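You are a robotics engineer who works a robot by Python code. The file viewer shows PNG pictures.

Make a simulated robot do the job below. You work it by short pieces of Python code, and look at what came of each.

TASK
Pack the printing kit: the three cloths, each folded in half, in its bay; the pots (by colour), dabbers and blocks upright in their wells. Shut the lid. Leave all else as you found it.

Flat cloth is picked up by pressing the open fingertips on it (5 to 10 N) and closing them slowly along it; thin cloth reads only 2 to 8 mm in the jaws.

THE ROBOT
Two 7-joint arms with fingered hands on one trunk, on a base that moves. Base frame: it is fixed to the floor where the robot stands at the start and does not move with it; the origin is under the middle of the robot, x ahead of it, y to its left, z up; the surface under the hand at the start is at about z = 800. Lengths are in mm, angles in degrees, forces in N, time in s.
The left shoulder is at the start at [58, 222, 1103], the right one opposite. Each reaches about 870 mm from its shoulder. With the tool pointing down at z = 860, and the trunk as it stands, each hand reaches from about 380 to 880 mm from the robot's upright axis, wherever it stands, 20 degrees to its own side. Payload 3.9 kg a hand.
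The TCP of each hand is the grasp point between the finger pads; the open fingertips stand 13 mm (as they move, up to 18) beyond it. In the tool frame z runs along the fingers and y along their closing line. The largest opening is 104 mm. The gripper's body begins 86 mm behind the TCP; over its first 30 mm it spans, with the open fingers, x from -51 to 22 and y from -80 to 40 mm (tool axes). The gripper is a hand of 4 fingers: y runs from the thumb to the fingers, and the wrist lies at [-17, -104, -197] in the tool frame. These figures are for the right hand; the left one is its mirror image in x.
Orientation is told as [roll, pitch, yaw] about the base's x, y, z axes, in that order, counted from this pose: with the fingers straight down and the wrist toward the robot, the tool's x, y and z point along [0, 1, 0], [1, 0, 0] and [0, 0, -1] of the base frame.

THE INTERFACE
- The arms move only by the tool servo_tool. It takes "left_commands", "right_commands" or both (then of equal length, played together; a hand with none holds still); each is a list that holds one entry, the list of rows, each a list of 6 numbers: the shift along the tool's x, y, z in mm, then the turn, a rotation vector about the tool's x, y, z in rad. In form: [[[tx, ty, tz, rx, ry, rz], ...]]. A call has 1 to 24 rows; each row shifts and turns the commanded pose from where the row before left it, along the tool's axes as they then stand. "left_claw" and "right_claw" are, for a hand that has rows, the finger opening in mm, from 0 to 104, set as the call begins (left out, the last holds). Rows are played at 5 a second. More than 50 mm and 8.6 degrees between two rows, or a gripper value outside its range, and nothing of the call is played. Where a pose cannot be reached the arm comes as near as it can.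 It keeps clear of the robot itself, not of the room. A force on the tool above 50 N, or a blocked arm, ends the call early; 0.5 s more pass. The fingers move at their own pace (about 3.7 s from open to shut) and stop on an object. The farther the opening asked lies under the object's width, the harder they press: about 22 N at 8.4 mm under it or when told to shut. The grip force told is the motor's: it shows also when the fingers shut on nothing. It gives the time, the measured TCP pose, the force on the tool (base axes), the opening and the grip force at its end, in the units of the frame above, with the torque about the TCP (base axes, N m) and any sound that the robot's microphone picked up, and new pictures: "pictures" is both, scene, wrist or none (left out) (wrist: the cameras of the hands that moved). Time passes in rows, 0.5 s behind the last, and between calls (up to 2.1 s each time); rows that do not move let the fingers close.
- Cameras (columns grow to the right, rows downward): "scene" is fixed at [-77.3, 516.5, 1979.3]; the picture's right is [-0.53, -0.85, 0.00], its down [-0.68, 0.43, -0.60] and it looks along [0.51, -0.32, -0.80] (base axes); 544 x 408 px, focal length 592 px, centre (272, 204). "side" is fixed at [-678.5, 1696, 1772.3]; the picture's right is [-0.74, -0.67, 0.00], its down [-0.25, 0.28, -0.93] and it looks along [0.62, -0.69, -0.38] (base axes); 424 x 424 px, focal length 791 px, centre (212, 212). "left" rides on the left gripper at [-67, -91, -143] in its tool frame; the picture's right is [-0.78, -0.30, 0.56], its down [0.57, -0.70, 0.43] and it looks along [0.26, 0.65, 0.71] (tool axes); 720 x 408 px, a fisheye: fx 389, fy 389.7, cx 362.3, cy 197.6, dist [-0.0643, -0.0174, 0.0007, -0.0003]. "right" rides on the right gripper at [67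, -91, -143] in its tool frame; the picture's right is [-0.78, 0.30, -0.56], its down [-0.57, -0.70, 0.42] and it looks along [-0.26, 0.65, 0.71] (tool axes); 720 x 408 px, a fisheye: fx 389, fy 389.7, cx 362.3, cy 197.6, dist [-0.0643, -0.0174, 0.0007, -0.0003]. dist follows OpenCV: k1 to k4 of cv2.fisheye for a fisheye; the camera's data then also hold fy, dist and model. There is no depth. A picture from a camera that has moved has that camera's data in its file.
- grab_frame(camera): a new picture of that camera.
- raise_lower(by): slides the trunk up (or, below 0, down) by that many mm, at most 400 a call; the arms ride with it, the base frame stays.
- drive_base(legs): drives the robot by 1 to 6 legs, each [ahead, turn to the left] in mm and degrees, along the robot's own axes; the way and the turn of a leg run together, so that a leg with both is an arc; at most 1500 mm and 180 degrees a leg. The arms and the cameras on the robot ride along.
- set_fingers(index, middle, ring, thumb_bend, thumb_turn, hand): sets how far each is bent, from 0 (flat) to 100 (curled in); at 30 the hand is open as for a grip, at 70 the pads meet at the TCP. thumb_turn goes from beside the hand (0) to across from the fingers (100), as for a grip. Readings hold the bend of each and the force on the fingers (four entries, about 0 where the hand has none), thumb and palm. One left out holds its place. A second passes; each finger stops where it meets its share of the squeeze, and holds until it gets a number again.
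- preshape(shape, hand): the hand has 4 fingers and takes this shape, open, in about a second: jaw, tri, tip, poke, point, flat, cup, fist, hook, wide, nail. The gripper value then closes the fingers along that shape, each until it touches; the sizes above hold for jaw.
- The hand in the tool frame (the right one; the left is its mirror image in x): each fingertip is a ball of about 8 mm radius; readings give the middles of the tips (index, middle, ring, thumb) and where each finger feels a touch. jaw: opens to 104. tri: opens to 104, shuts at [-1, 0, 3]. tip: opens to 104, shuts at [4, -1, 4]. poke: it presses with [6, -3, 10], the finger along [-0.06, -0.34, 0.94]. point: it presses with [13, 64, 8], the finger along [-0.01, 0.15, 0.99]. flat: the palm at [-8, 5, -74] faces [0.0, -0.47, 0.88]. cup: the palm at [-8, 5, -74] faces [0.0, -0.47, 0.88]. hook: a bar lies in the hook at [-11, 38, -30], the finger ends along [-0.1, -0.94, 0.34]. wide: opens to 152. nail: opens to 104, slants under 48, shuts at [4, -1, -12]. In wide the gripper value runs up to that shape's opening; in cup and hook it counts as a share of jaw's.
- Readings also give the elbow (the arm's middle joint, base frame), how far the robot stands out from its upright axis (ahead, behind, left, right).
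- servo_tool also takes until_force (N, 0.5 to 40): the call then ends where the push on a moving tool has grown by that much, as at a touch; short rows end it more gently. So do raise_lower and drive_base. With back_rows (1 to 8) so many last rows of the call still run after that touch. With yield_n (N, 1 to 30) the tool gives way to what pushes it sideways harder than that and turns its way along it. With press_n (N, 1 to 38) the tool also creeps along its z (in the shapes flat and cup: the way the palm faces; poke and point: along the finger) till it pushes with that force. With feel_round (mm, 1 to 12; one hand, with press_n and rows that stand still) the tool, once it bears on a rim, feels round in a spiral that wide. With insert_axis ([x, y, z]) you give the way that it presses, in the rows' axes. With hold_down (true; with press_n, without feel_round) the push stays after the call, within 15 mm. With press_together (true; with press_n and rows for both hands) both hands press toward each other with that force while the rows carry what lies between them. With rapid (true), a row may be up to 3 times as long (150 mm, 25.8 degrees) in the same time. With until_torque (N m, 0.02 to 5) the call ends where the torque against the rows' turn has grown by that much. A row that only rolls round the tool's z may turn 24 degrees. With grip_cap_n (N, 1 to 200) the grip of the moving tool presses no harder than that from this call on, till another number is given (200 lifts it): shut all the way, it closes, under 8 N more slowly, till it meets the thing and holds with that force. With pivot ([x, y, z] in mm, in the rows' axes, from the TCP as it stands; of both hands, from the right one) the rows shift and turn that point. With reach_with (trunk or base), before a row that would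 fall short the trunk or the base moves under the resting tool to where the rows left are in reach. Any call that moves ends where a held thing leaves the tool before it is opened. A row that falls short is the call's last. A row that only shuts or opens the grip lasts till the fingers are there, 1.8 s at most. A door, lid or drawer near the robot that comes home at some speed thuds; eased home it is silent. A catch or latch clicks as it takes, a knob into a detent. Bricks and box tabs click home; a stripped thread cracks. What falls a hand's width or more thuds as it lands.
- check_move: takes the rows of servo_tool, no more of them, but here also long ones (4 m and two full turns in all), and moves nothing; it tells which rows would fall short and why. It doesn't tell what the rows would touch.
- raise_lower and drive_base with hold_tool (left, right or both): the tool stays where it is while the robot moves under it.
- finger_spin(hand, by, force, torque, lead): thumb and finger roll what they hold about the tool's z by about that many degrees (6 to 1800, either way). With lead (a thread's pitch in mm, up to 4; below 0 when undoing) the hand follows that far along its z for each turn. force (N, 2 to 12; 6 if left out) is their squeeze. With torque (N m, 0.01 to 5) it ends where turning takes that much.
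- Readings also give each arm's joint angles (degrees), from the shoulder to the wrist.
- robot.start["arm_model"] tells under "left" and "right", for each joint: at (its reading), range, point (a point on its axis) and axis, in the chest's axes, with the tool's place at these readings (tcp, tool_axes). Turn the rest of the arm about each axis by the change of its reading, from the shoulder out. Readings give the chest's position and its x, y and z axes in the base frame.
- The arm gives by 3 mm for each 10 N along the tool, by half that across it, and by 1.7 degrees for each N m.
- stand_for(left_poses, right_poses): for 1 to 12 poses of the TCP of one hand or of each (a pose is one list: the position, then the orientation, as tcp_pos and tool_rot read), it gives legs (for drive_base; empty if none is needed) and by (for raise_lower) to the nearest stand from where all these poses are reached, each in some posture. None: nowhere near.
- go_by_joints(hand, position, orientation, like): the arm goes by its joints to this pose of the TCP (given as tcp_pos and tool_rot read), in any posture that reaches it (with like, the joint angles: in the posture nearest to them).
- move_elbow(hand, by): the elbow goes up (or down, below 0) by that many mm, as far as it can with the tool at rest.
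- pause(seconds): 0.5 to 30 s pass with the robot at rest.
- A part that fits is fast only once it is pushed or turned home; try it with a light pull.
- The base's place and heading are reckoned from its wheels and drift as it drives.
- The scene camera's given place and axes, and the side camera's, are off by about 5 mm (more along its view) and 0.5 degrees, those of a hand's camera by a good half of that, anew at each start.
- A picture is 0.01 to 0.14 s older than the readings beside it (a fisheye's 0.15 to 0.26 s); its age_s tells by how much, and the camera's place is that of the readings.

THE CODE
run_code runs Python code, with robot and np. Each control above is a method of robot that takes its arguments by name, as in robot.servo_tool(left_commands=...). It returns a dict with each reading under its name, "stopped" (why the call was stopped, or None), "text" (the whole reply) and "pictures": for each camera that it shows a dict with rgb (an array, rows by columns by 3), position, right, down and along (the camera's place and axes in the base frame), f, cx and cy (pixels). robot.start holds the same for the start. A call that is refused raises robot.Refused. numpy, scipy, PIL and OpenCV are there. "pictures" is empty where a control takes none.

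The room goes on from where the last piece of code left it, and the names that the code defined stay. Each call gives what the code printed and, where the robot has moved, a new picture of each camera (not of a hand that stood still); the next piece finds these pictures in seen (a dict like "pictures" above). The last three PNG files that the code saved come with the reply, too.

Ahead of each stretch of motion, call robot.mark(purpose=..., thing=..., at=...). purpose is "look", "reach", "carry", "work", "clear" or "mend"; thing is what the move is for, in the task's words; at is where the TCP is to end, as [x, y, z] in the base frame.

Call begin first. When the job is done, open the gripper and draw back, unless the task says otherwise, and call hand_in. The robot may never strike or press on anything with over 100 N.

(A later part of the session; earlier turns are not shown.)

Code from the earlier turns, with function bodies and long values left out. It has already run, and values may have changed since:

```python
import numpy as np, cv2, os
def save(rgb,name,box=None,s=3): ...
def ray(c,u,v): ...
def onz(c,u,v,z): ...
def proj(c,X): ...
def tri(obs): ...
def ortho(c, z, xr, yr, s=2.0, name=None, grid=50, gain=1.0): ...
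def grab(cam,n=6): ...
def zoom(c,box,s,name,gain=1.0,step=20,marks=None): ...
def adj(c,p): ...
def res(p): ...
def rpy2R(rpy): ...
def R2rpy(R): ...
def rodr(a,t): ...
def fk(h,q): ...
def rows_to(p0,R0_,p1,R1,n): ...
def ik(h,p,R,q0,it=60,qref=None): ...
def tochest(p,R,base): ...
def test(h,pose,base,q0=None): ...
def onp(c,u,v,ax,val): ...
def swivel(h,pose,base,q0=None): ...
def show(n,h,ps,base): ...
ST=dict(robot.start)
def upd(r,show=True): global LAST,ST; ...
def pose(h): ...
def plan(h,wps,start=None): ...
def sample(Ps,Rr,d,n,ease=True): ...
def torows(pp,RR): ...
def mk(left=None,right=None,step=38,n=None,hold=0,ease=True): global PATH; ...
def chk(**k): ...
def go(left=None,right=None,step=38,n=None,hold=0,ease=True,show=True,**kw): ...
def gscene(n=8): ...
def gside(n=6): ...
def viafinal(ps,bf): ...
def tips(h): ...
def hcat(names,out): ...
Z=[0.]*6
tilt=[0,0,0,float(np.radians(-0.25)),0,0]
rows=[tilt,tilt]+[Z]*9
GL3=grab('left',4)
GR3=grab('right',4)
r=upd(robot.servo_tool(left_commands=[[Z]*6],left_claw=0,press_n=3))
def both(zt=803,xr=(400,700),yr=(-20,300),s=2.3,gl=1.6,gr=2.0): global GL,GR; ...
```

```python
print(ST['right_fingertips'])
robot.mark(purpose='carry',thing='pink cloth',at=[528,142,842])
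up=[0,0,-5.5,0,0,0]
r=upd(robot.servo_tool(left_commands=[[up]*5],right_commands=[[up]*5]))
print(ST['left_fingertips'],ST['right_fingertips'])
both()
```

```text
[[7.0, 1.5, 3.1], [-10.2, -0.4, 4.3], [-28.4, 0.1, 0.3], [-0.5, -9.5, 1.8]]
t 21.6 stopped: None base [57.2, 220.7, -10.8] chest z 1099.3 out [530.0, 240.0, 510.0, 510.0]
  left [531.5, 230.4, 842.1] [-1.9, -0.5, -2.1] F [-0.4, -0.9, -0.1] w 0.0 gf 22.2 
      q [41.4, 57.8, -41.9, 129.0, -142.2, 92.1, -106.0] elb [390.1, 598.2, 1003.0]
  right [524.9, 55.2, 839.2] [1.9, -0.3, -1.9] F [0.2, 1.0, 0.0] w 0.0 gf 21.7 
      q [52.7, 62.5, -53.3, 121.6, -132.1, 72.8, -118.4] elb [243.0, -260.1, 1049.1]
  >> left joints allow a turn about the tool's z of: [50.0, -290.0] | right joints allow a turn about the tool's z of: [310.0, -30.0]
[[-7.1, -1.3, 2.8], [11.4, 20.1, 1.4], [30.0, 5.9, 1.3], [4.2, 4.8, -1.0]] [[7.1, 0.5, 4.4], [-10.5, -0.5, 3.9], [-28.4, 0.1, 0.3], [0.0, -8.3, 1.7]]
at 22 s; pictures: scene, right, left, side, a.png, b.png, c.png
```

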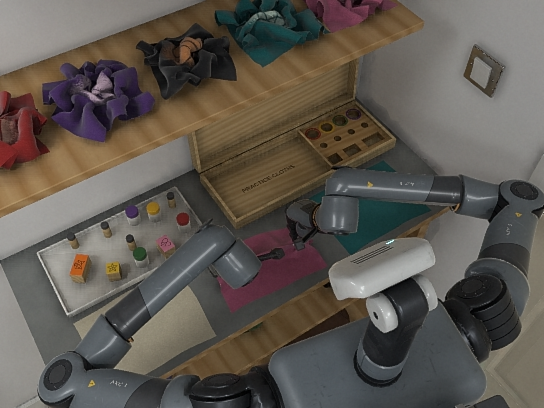

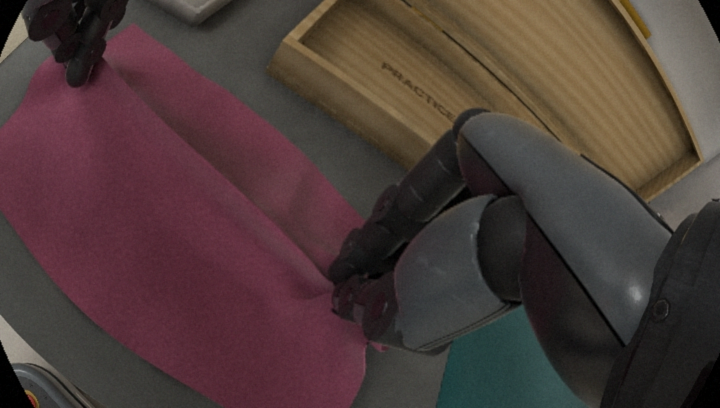

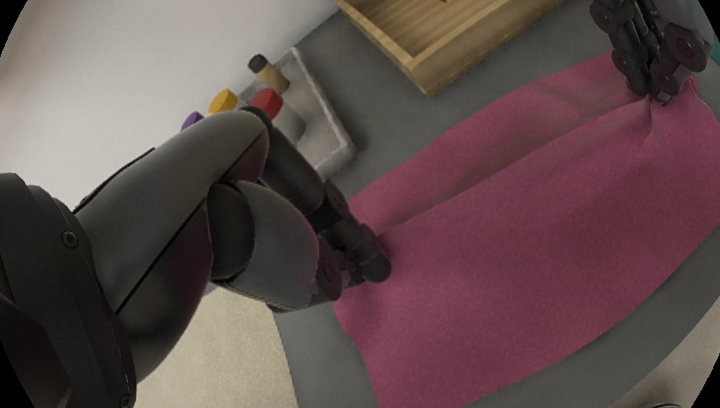

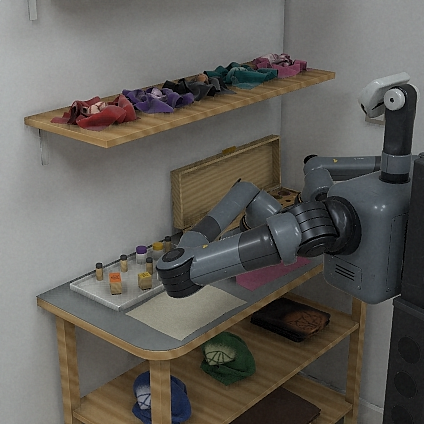

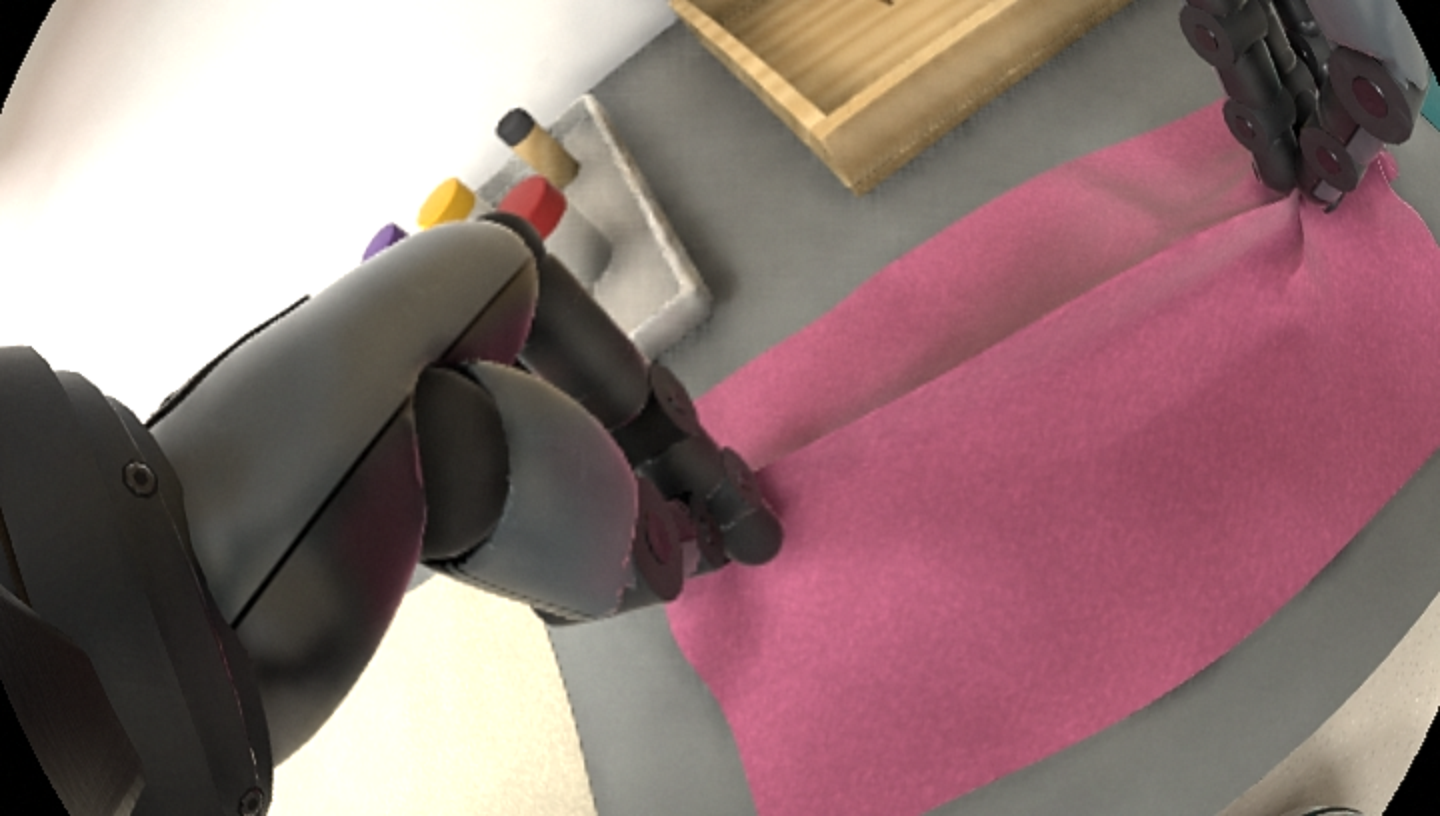

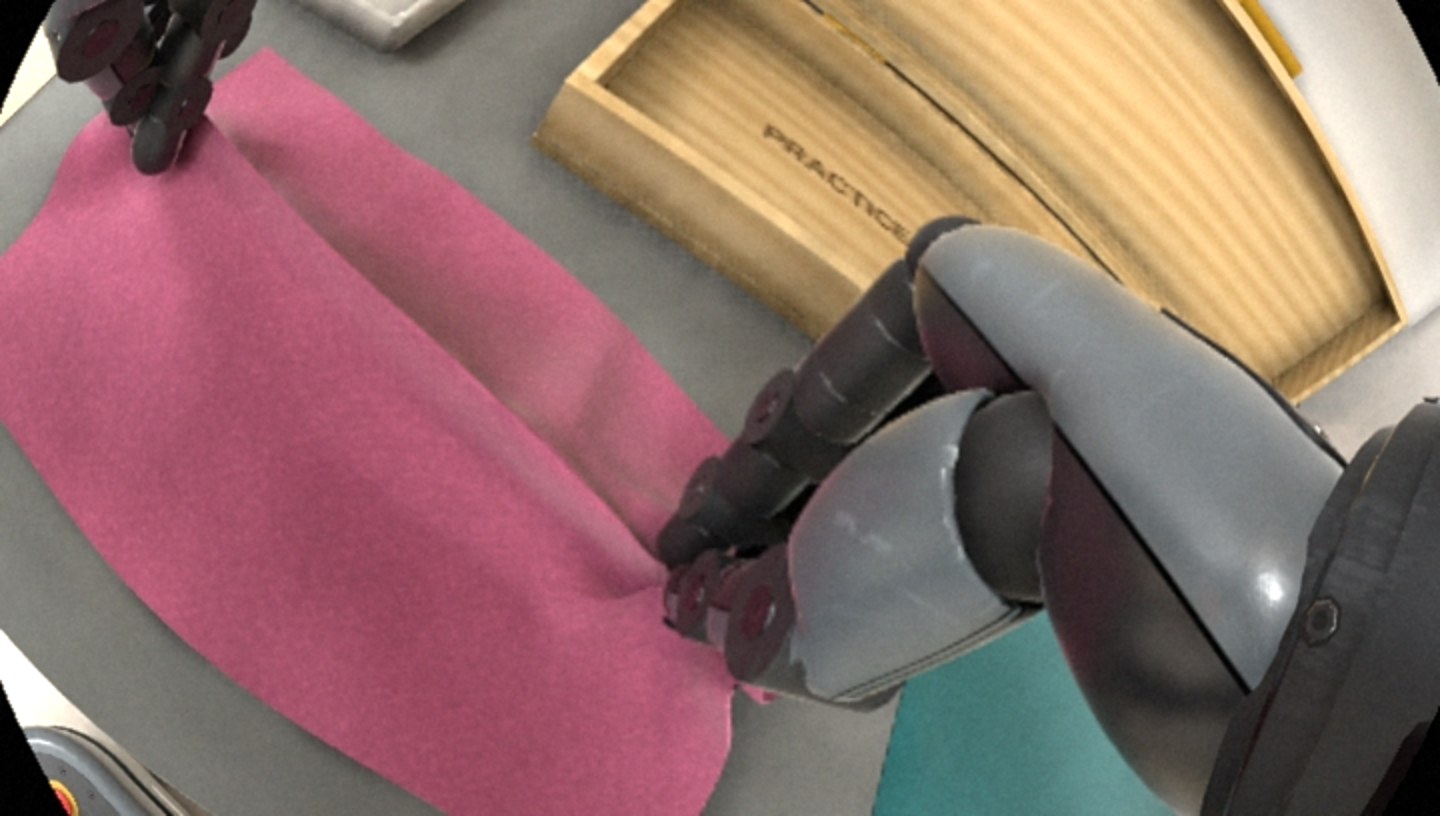

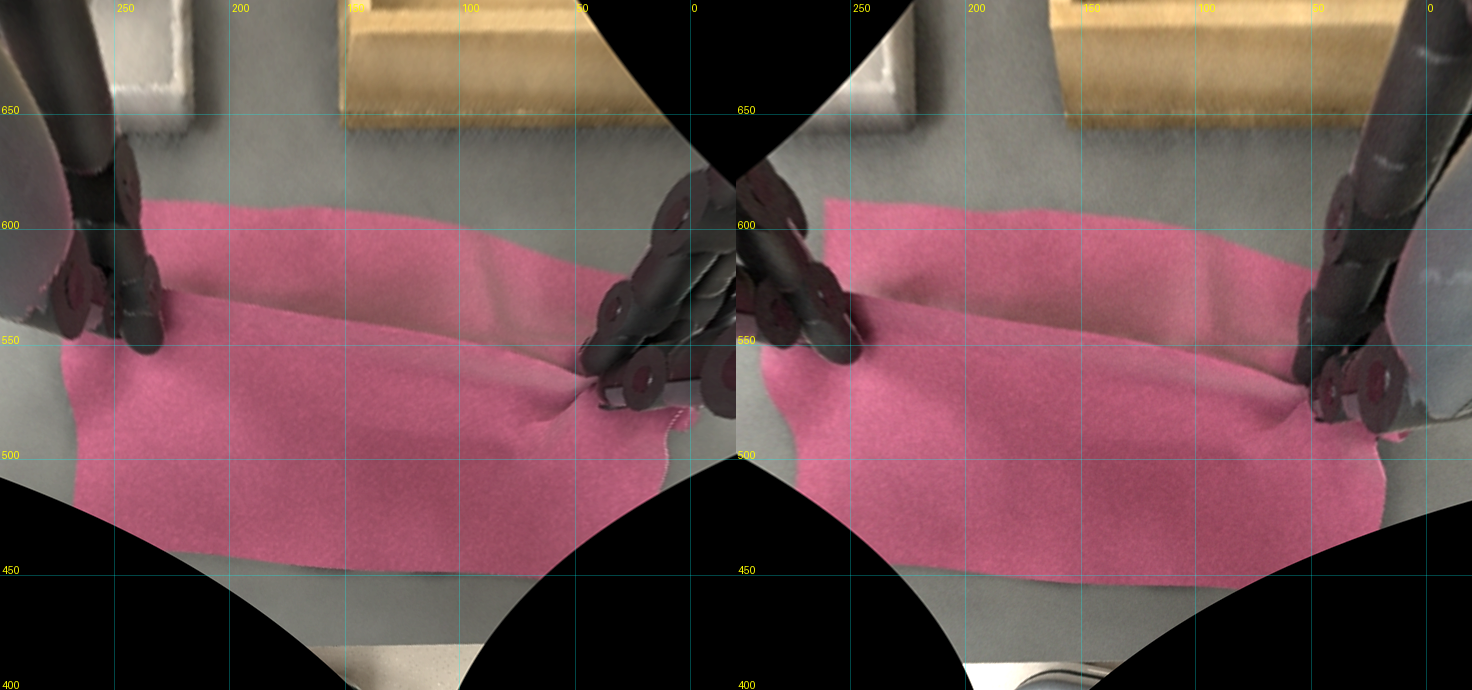

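```python
PIN={'left':np.array([8,12,3.]),'right':np.array([-2,-4,4.])}
def bypin(h,pt,rpy):
    return list(np.array(pt,float)-rpy2R(rpy)@PIN[h])+list(rpy)
for h in PIN:
    p_,R=pose(h); print(h,p_+R@PIN[h])
def pair(x,y,z,pitch,d=92,dx=0,roll=(-2,2),yaw=(0,0)):
    return bypin('left',[x+dx,y+d,z],[roll[0],pitch,yaw[0]]),bypin('right',[x-dx,y-d,z],[roll[1],pitch,yaw[1]])
W=[pair(536,142,890,-5,dx=7,yaw=(-2,-2)),pair(560,110,935,-16,dx=3,yaw=(-1,-1)),pair(600,60,942,-25)]
k=dict(left=[w[0] for w in W],right=[w[1] for w in W],step=20)
robot.mark(purpose='carry',thing='pink cloth',at=[700,0,830])
if chk(**k):
    r=go(**k); both(xr=(450,850),yr=(-150,250),s=1.9)
```

```text
left [543.8 237.9 838.9]
right [520.9  53.5 835.1]
check: ['every row is in reach']
t 24.4 stopped: None base [57.2, 220.7, -10.8] chest z 1099.0 out [610.0, 240.0, 420.0, 550.0]
  left [588.1, 143.9, 940.0] [-2.1, -24.8, -0.1] F [-0.2, -0.2, 0.0] w 0.0 gf 22.6 
      q [77.1, 49.9, -65.7, 123.1, -151.4, 97.8, -87.1] elb [465.1, 507.9, 1110.1]
  right [601.6, -31.4, 947.4] [2.2, -25.1, 0.0] F [-0.4, 0.2, -0.4] w 0.0 gf 22.0 
      q [49.6, 80.2, -42.8, 122.7, -136.7, 49.9, -120.8] elb [176.1, -292.9, 1103.1]
  >> left joints allow a turn about the tool's z of: [70.0, -50.0] | right joints allow a turn about the tool's z of: [330.0, -30.0]
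at 26 s; pictures: scene, right, left, side, a.png, b.png, c.png
```

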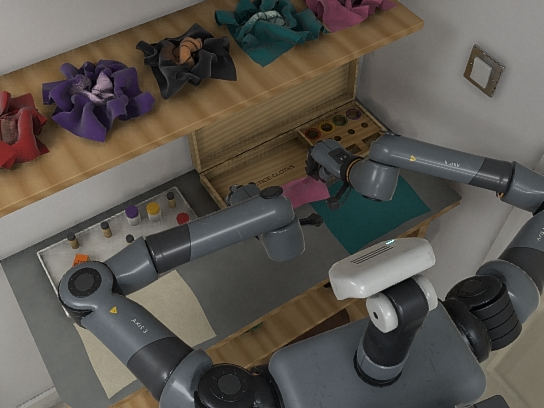

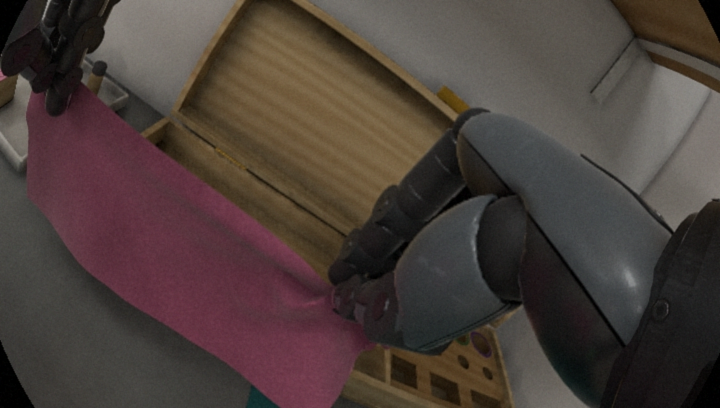

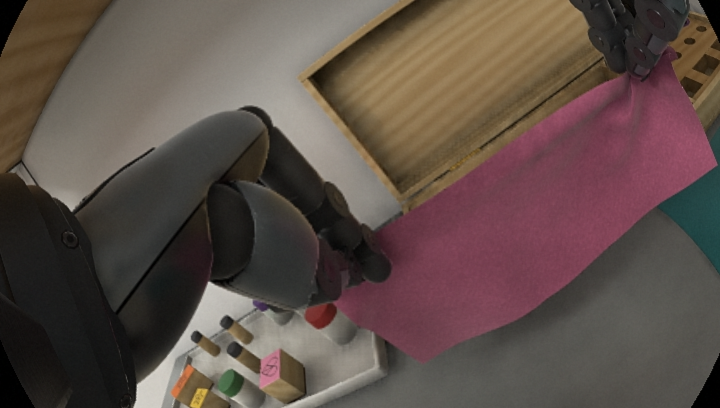

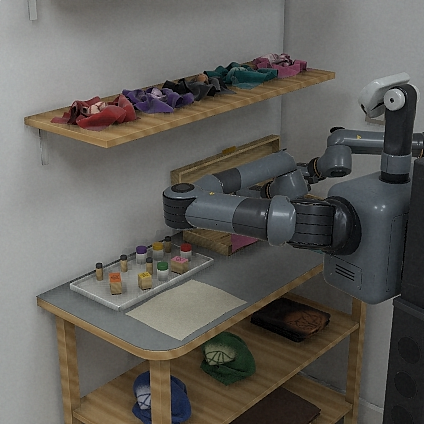

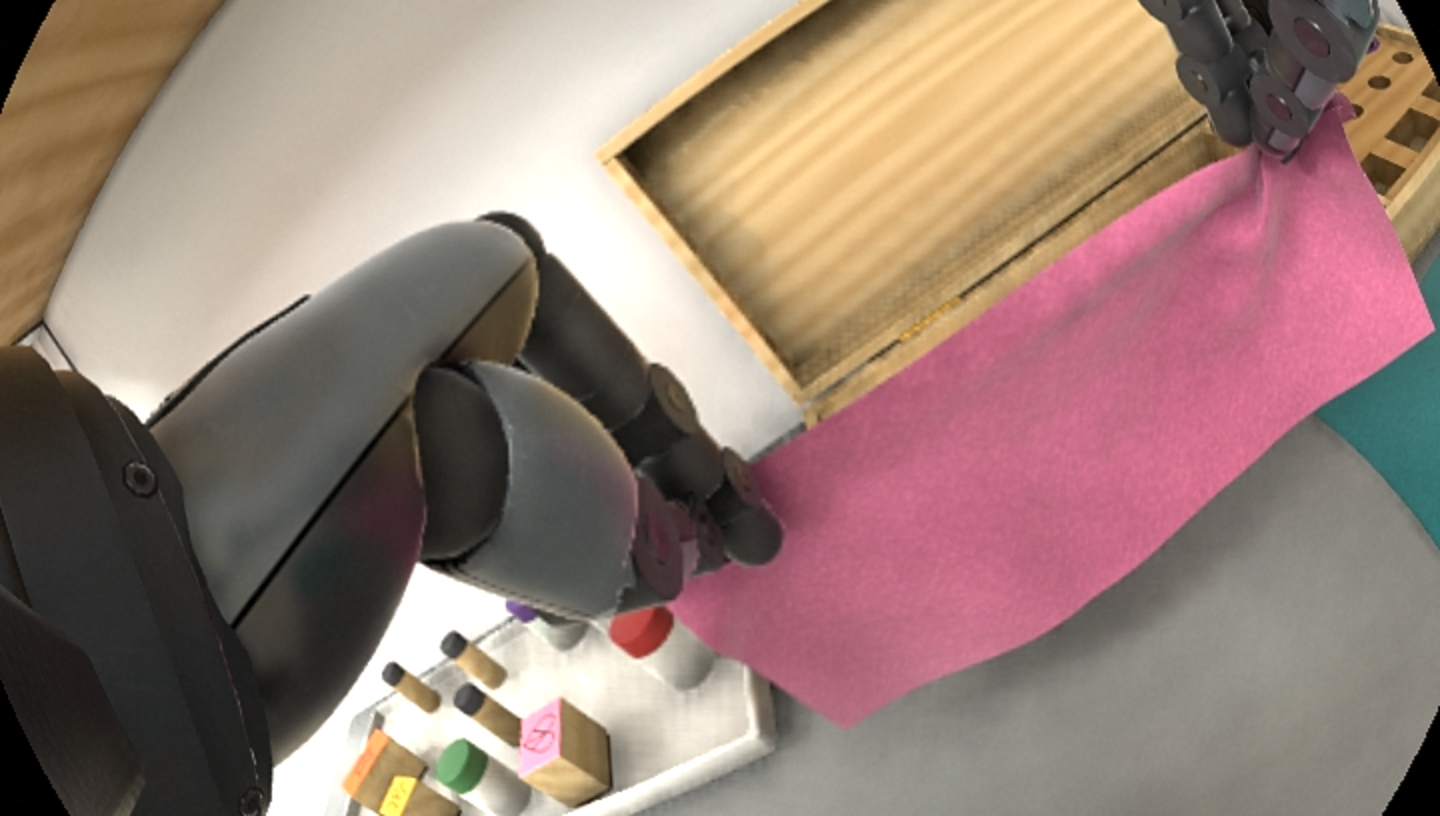

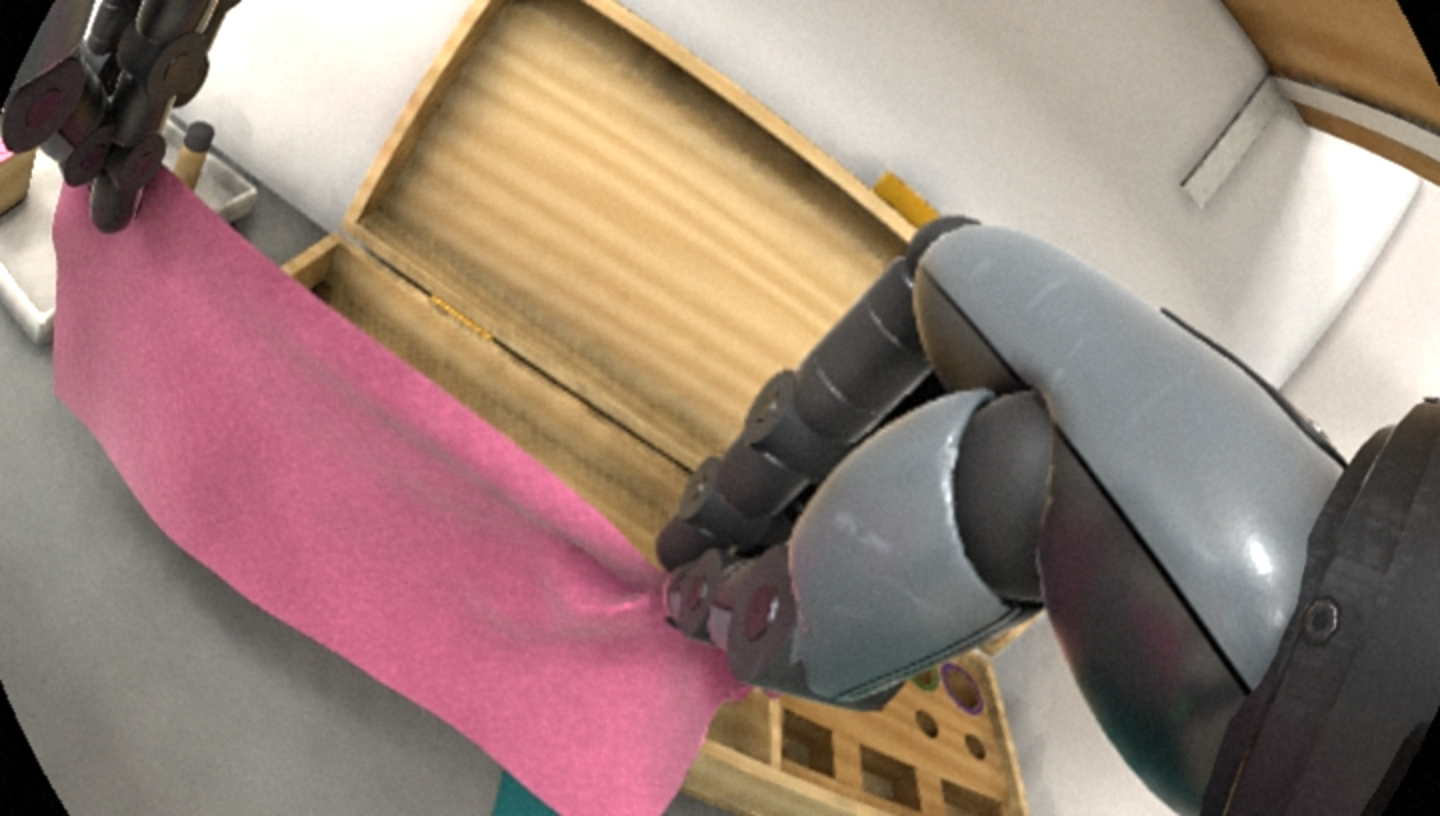

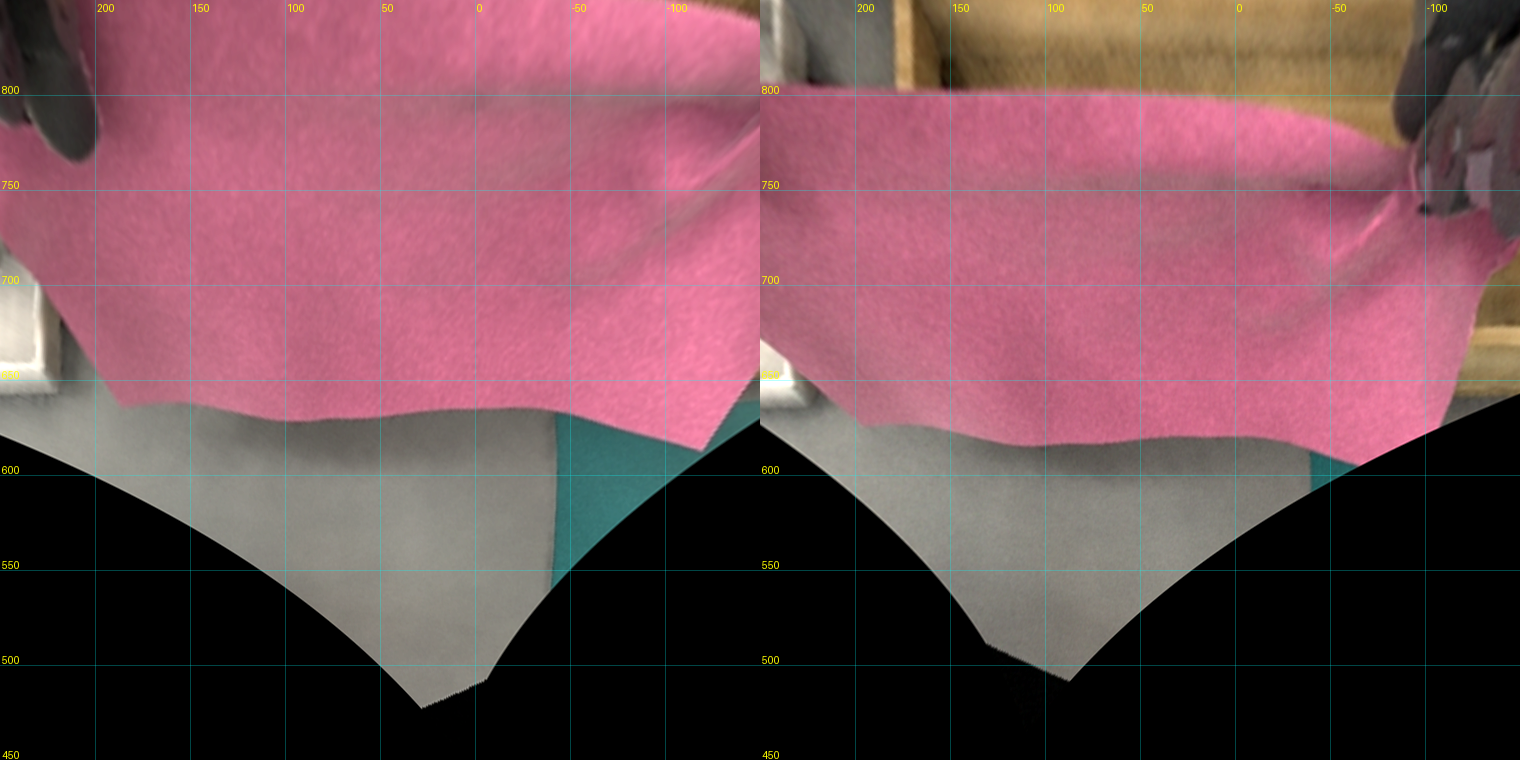

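```python
print(tri([(GL,845/2,728/2),(GR,55/2,395/2)]))
GL4,GR4,ST4=GL,GR,dict(ST)
SCc=gscene(6);SDc=gside(6)
zoom(SCc,(190,120,400,260),7,'a.png',1.5,10)
zoom(SDc,(170,170,330,280),9,'b.png',1.6,10)
for z in(850,860,870): print(onz(GL,1435/2,330/2,z))
```

```text
(array([595.8, 164.3, 848.5]), [2.2272096289993244, 2.2272096289994128])
[577.8 -77.9 850. ]
[570.5 -69.1 860. ]
[563.3 -60.3 870. ]
at 26 s; pictures: a.png, b.png
```

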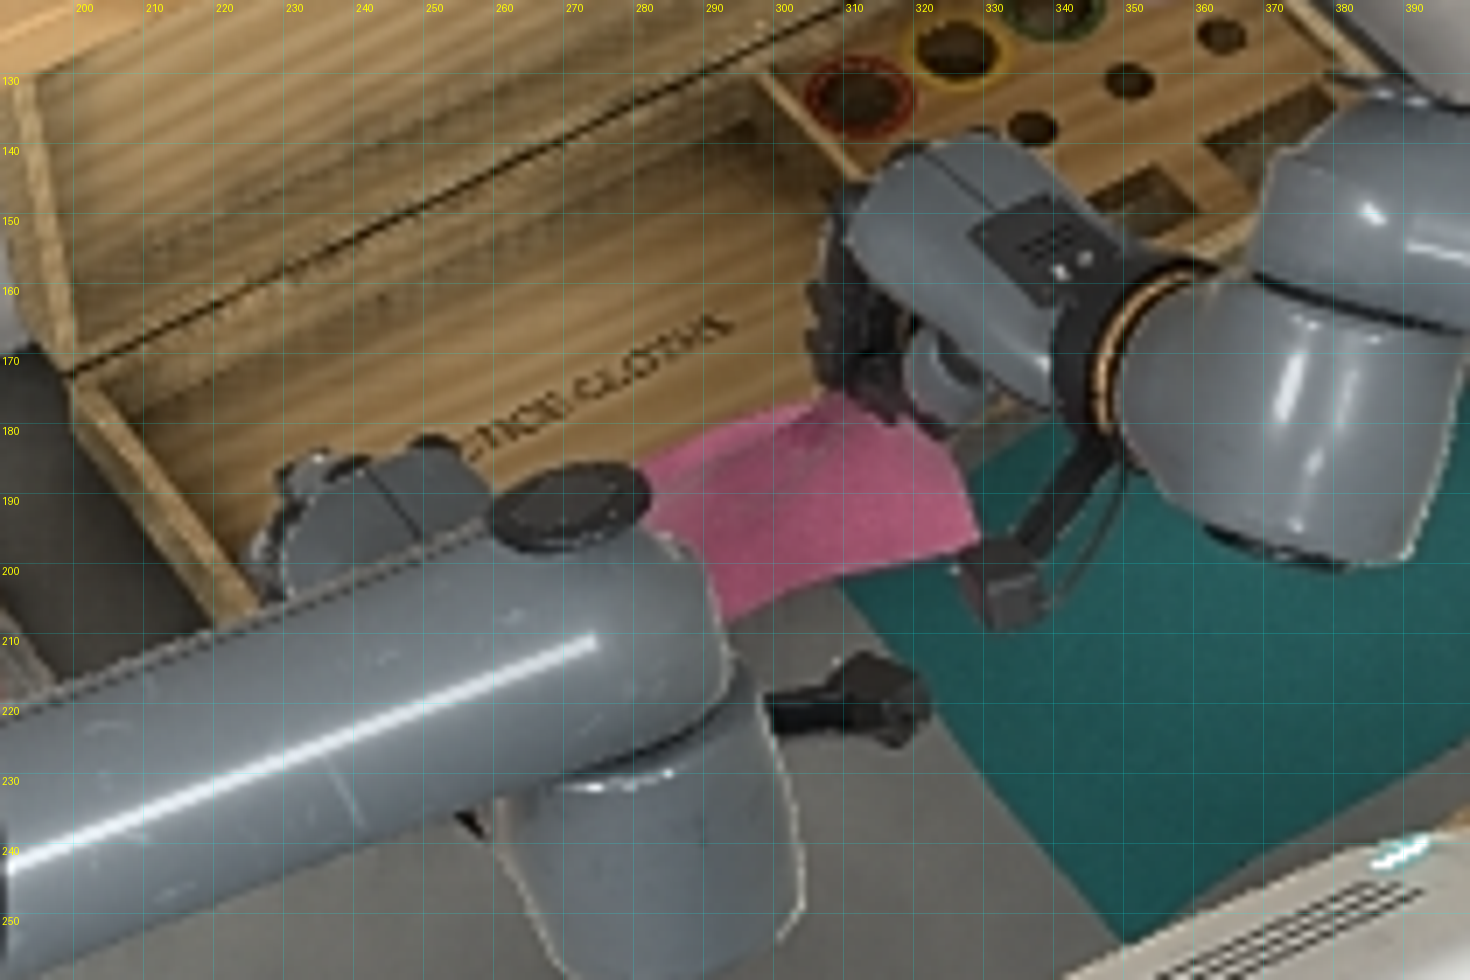

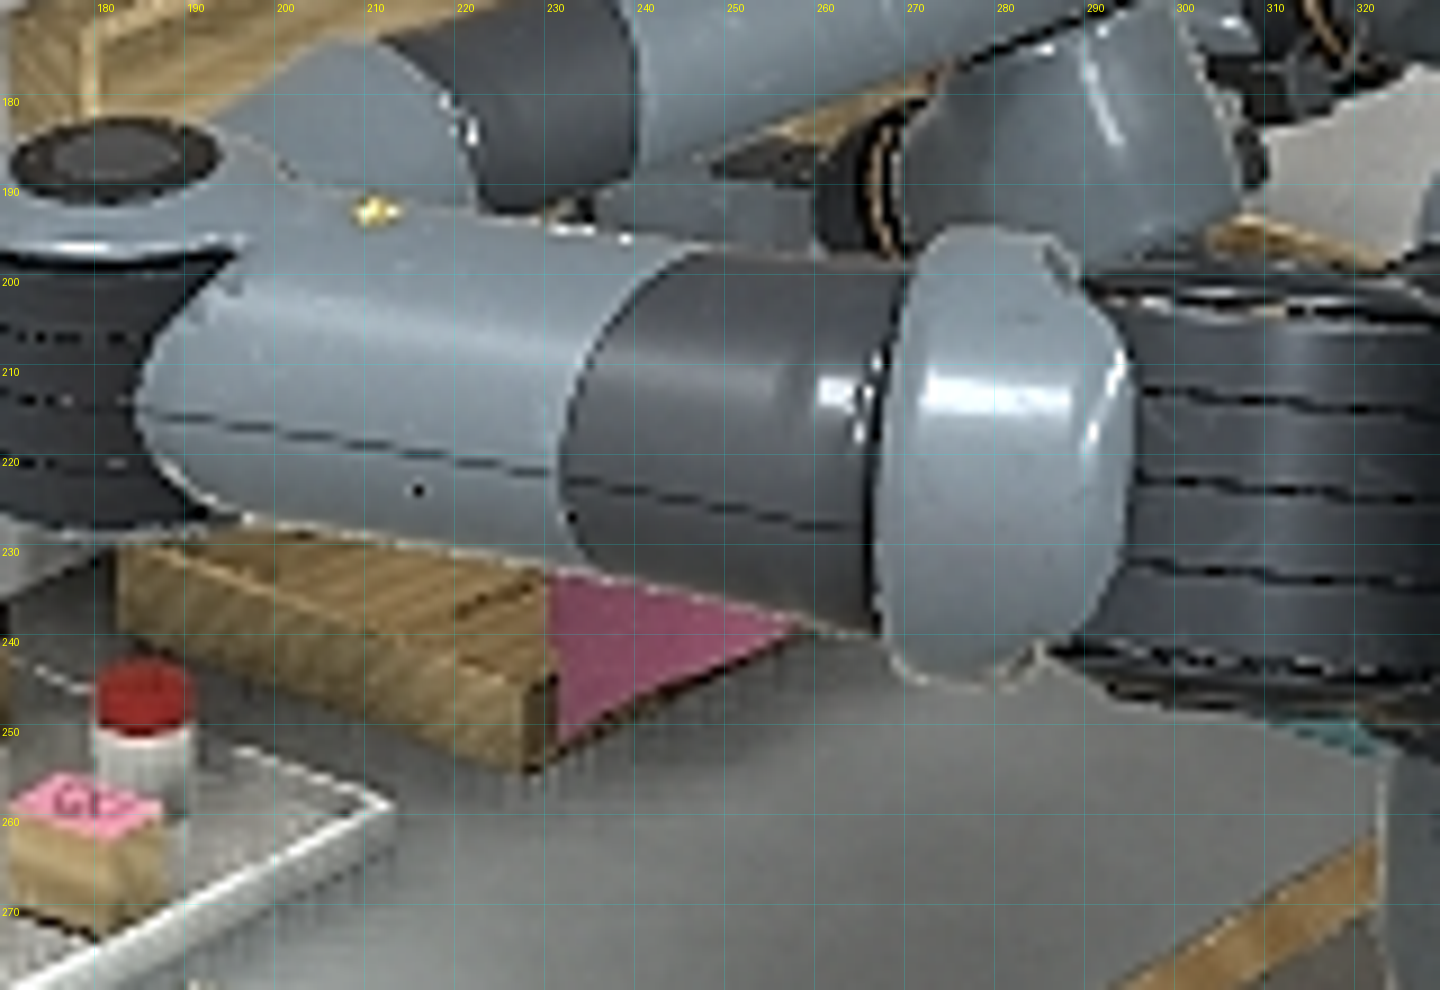

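```python
def tool_of(h,X):
    p_,R=pose(h); return R.T@(np.array(X)-p_)
for a,b in(((1280,105),(690,598)),((1315,40),(757,612))):
    X,e=tri([(GL,a[0]/2,a[1]/2),(GR,b[0]/2,b[1]/2)]); print(tool_of('right',X),e)
W=[pair(660,18,944,-25,dx=0),pair(740,9,942,-25,dx=-1),pair(782,9,925,-22,dx=-1.5)]
k=dict(left=[w[0] for w in W],right=[w[1] for w in W],step=22)
if chk(**k):
    r=go(**k); both(zt=809,xr=(600,850),yr=(-190,190),s=2.0)
```

```text
[ 14.5 -25.9 -24.1] [3.2711737949472104, 3.2711737949470123]
[ 14.  -35.9 -49.2] [2.3056384313008524, 2.305638431300758]
check: ['every row is in reach']
t 28.6 stopped: None base [57.2, 220.7, -10.8] chest z 1099.1 out [800.0, 240.0, 360.0, 470.0]
  left [767.9, 94.3, 924.0] [-1.7, -22.2, 0.0] F [-0.3, -1.3, 0.0] w 0.0 gf 22.0 
      q [82.2, 36.8, -69.6, 79.1, -148.4, 71.5, -101.4] elb [478.9, 438.2, 1110.0]
  right [785.0, -81.5, 930.6] [2.0, -22.2, -0.1] F [-0.5, 1.4, -0.4] w 0.0 gf 21.9 
      q [64.3, 54.5, -52.5, 71.9, -121.2, 38.3, -154.0] elb [294.0, -227.9, 1071.1]
  >> left joints allow a turn about the tool's z of: [50.0, -80.0] | right joints allow a turn about the tool's z of: [110.0, -10.0]
at 32 s; pictures: scene, right, left, side, a.png, b.png, c.png
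```

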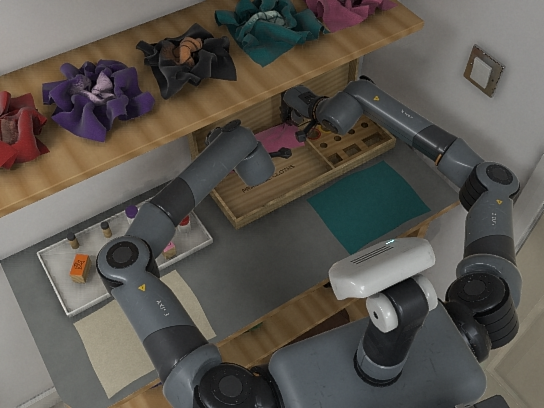

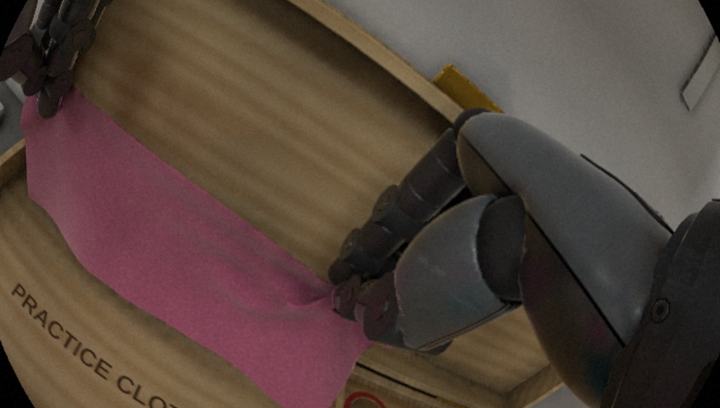

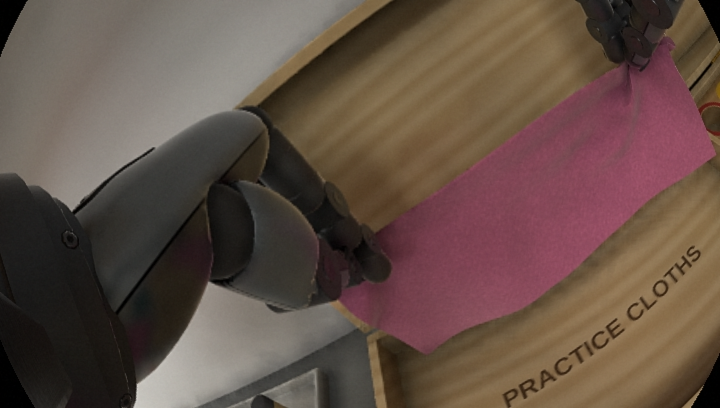

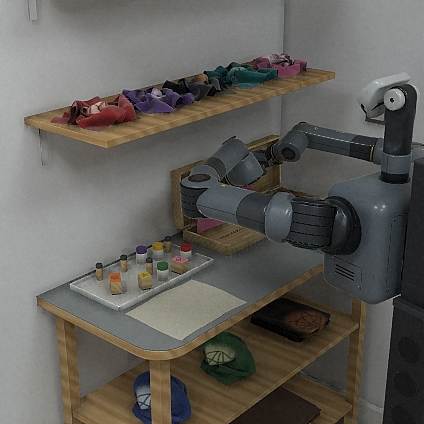

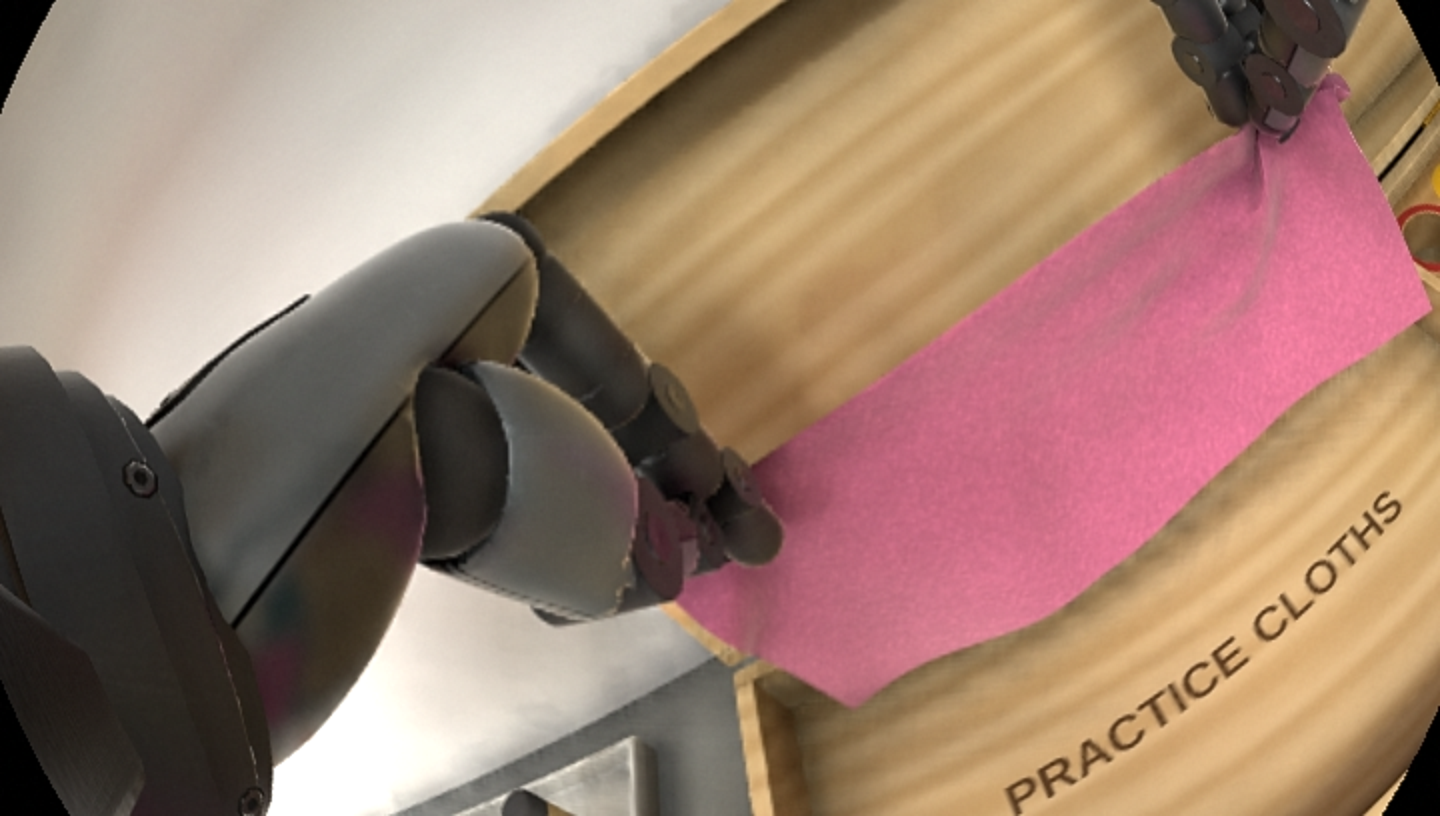

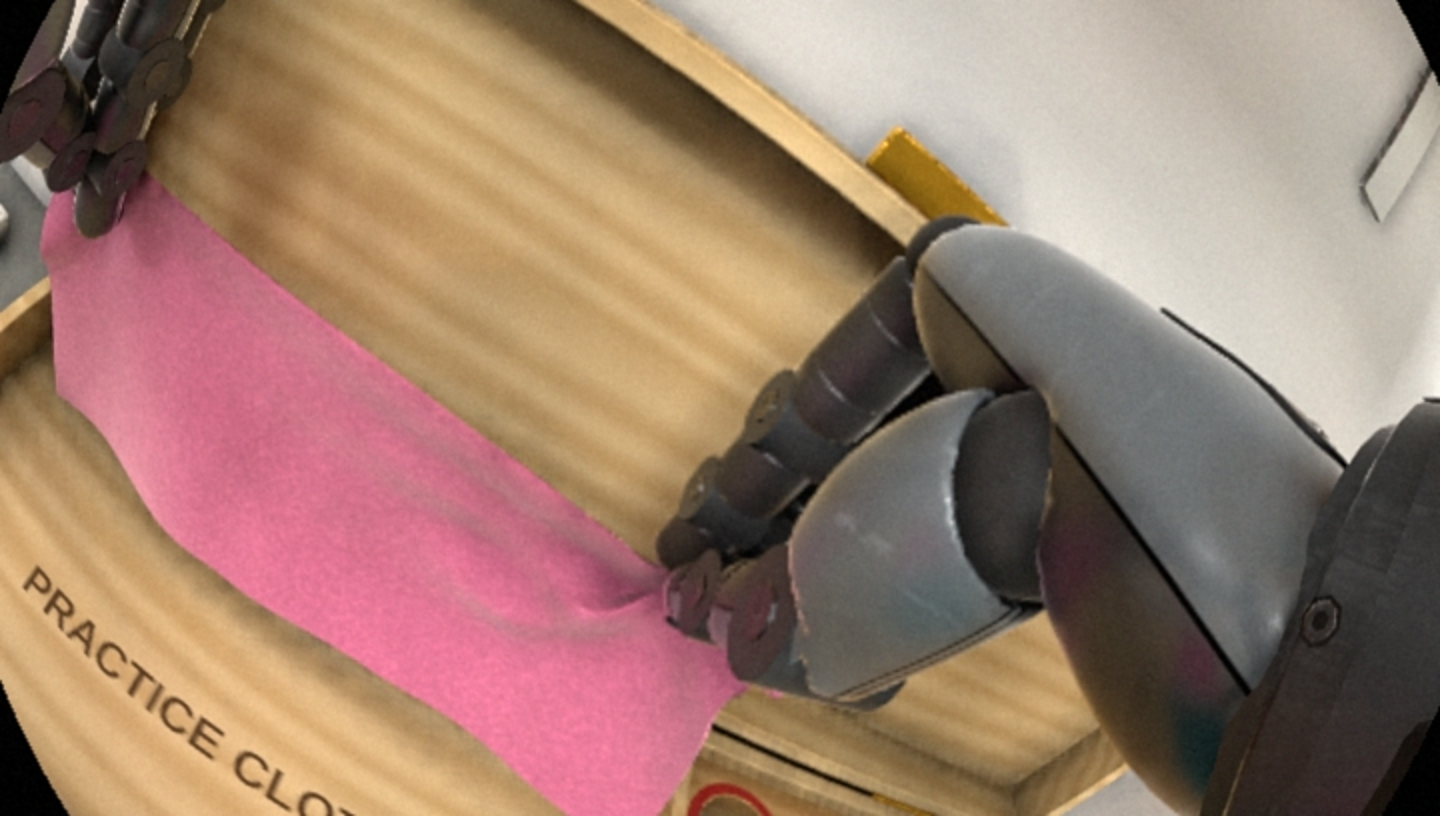

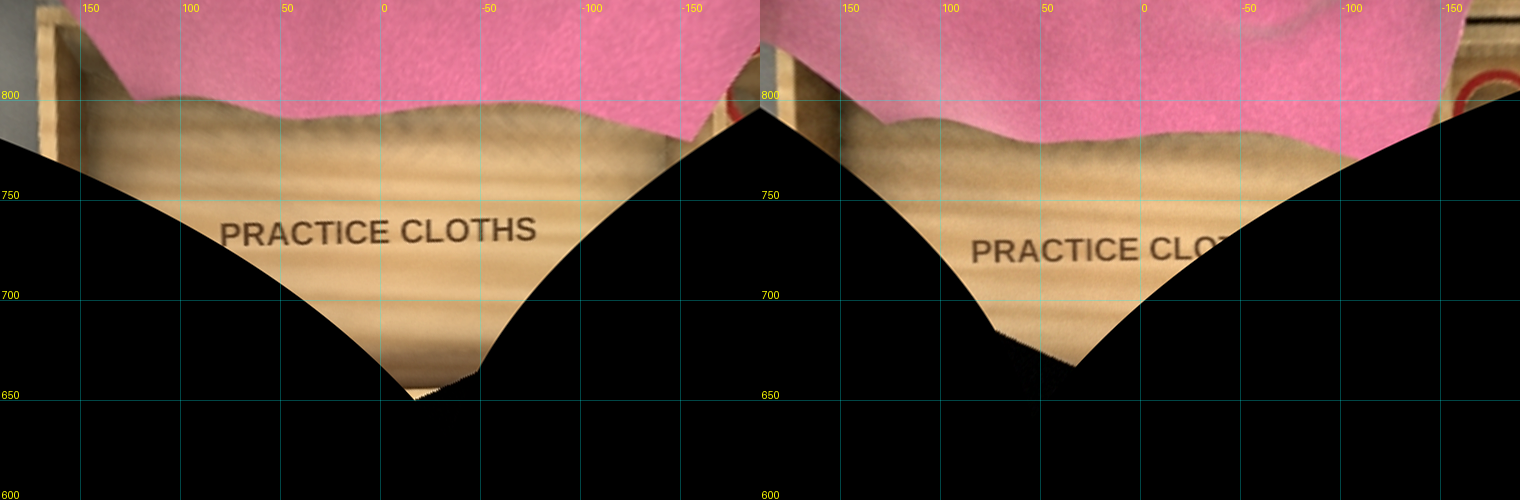

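```python
robot.mark(purpose='work',thing='pink cloth',at=[694,9,827])
W=[pair(779,9,906,-21,dx=-1.5),pair(758,9,892,-19,dx=-1.5),pair(733,9,869,-15,dx=-1.5),pair(708,9,843,-10,dx=-1.5),pair(696,9,826,-8,dx=-1.5)]
k=dict(left=[w[0] for w in W],right=[w[1] for w in W],step=10)
if chk(**k):
    r=go(**k); both(zt=812,xr=(600,850),yr=(-190,190),s=2.0)
```

```text
check: ['every row is in reach']
t 35.6 stopped: None base [57.2, 220.7, -10.8] chest z 1099.8 out [730.0, 240.0, 370.0, 490.0]
  left [682.8, 92.8, 827.0] [-2.4, -7.9, 0.2] F [0.0, -0.2, 0.0] w 0.0 gf 21.8 
      q [74.3, 35.8, -70.5, 85.4, -142.3, 75.1, -98.1] elb [473.9, 447.1, 1069.8]
  right [700.8, -81.5, 831.0] [2.0, -7.7, -0.1] F [-0.1, 0.4, 0.1] w 0.0 gf 22.5 
      q [57.3, 59.6, -56.6, 81.4, -118.0, 44.8, -151.3] elb [262.9, -249.1, 1054.9]
  >> left joints allow a turn about the tool's z of: [50.0, -40.0] | right joints allow a turn about the tool's z of: [130.0, -10.0]
at 36 s; pictures: scene, right, left, side, a.png, b.png, c.png
```

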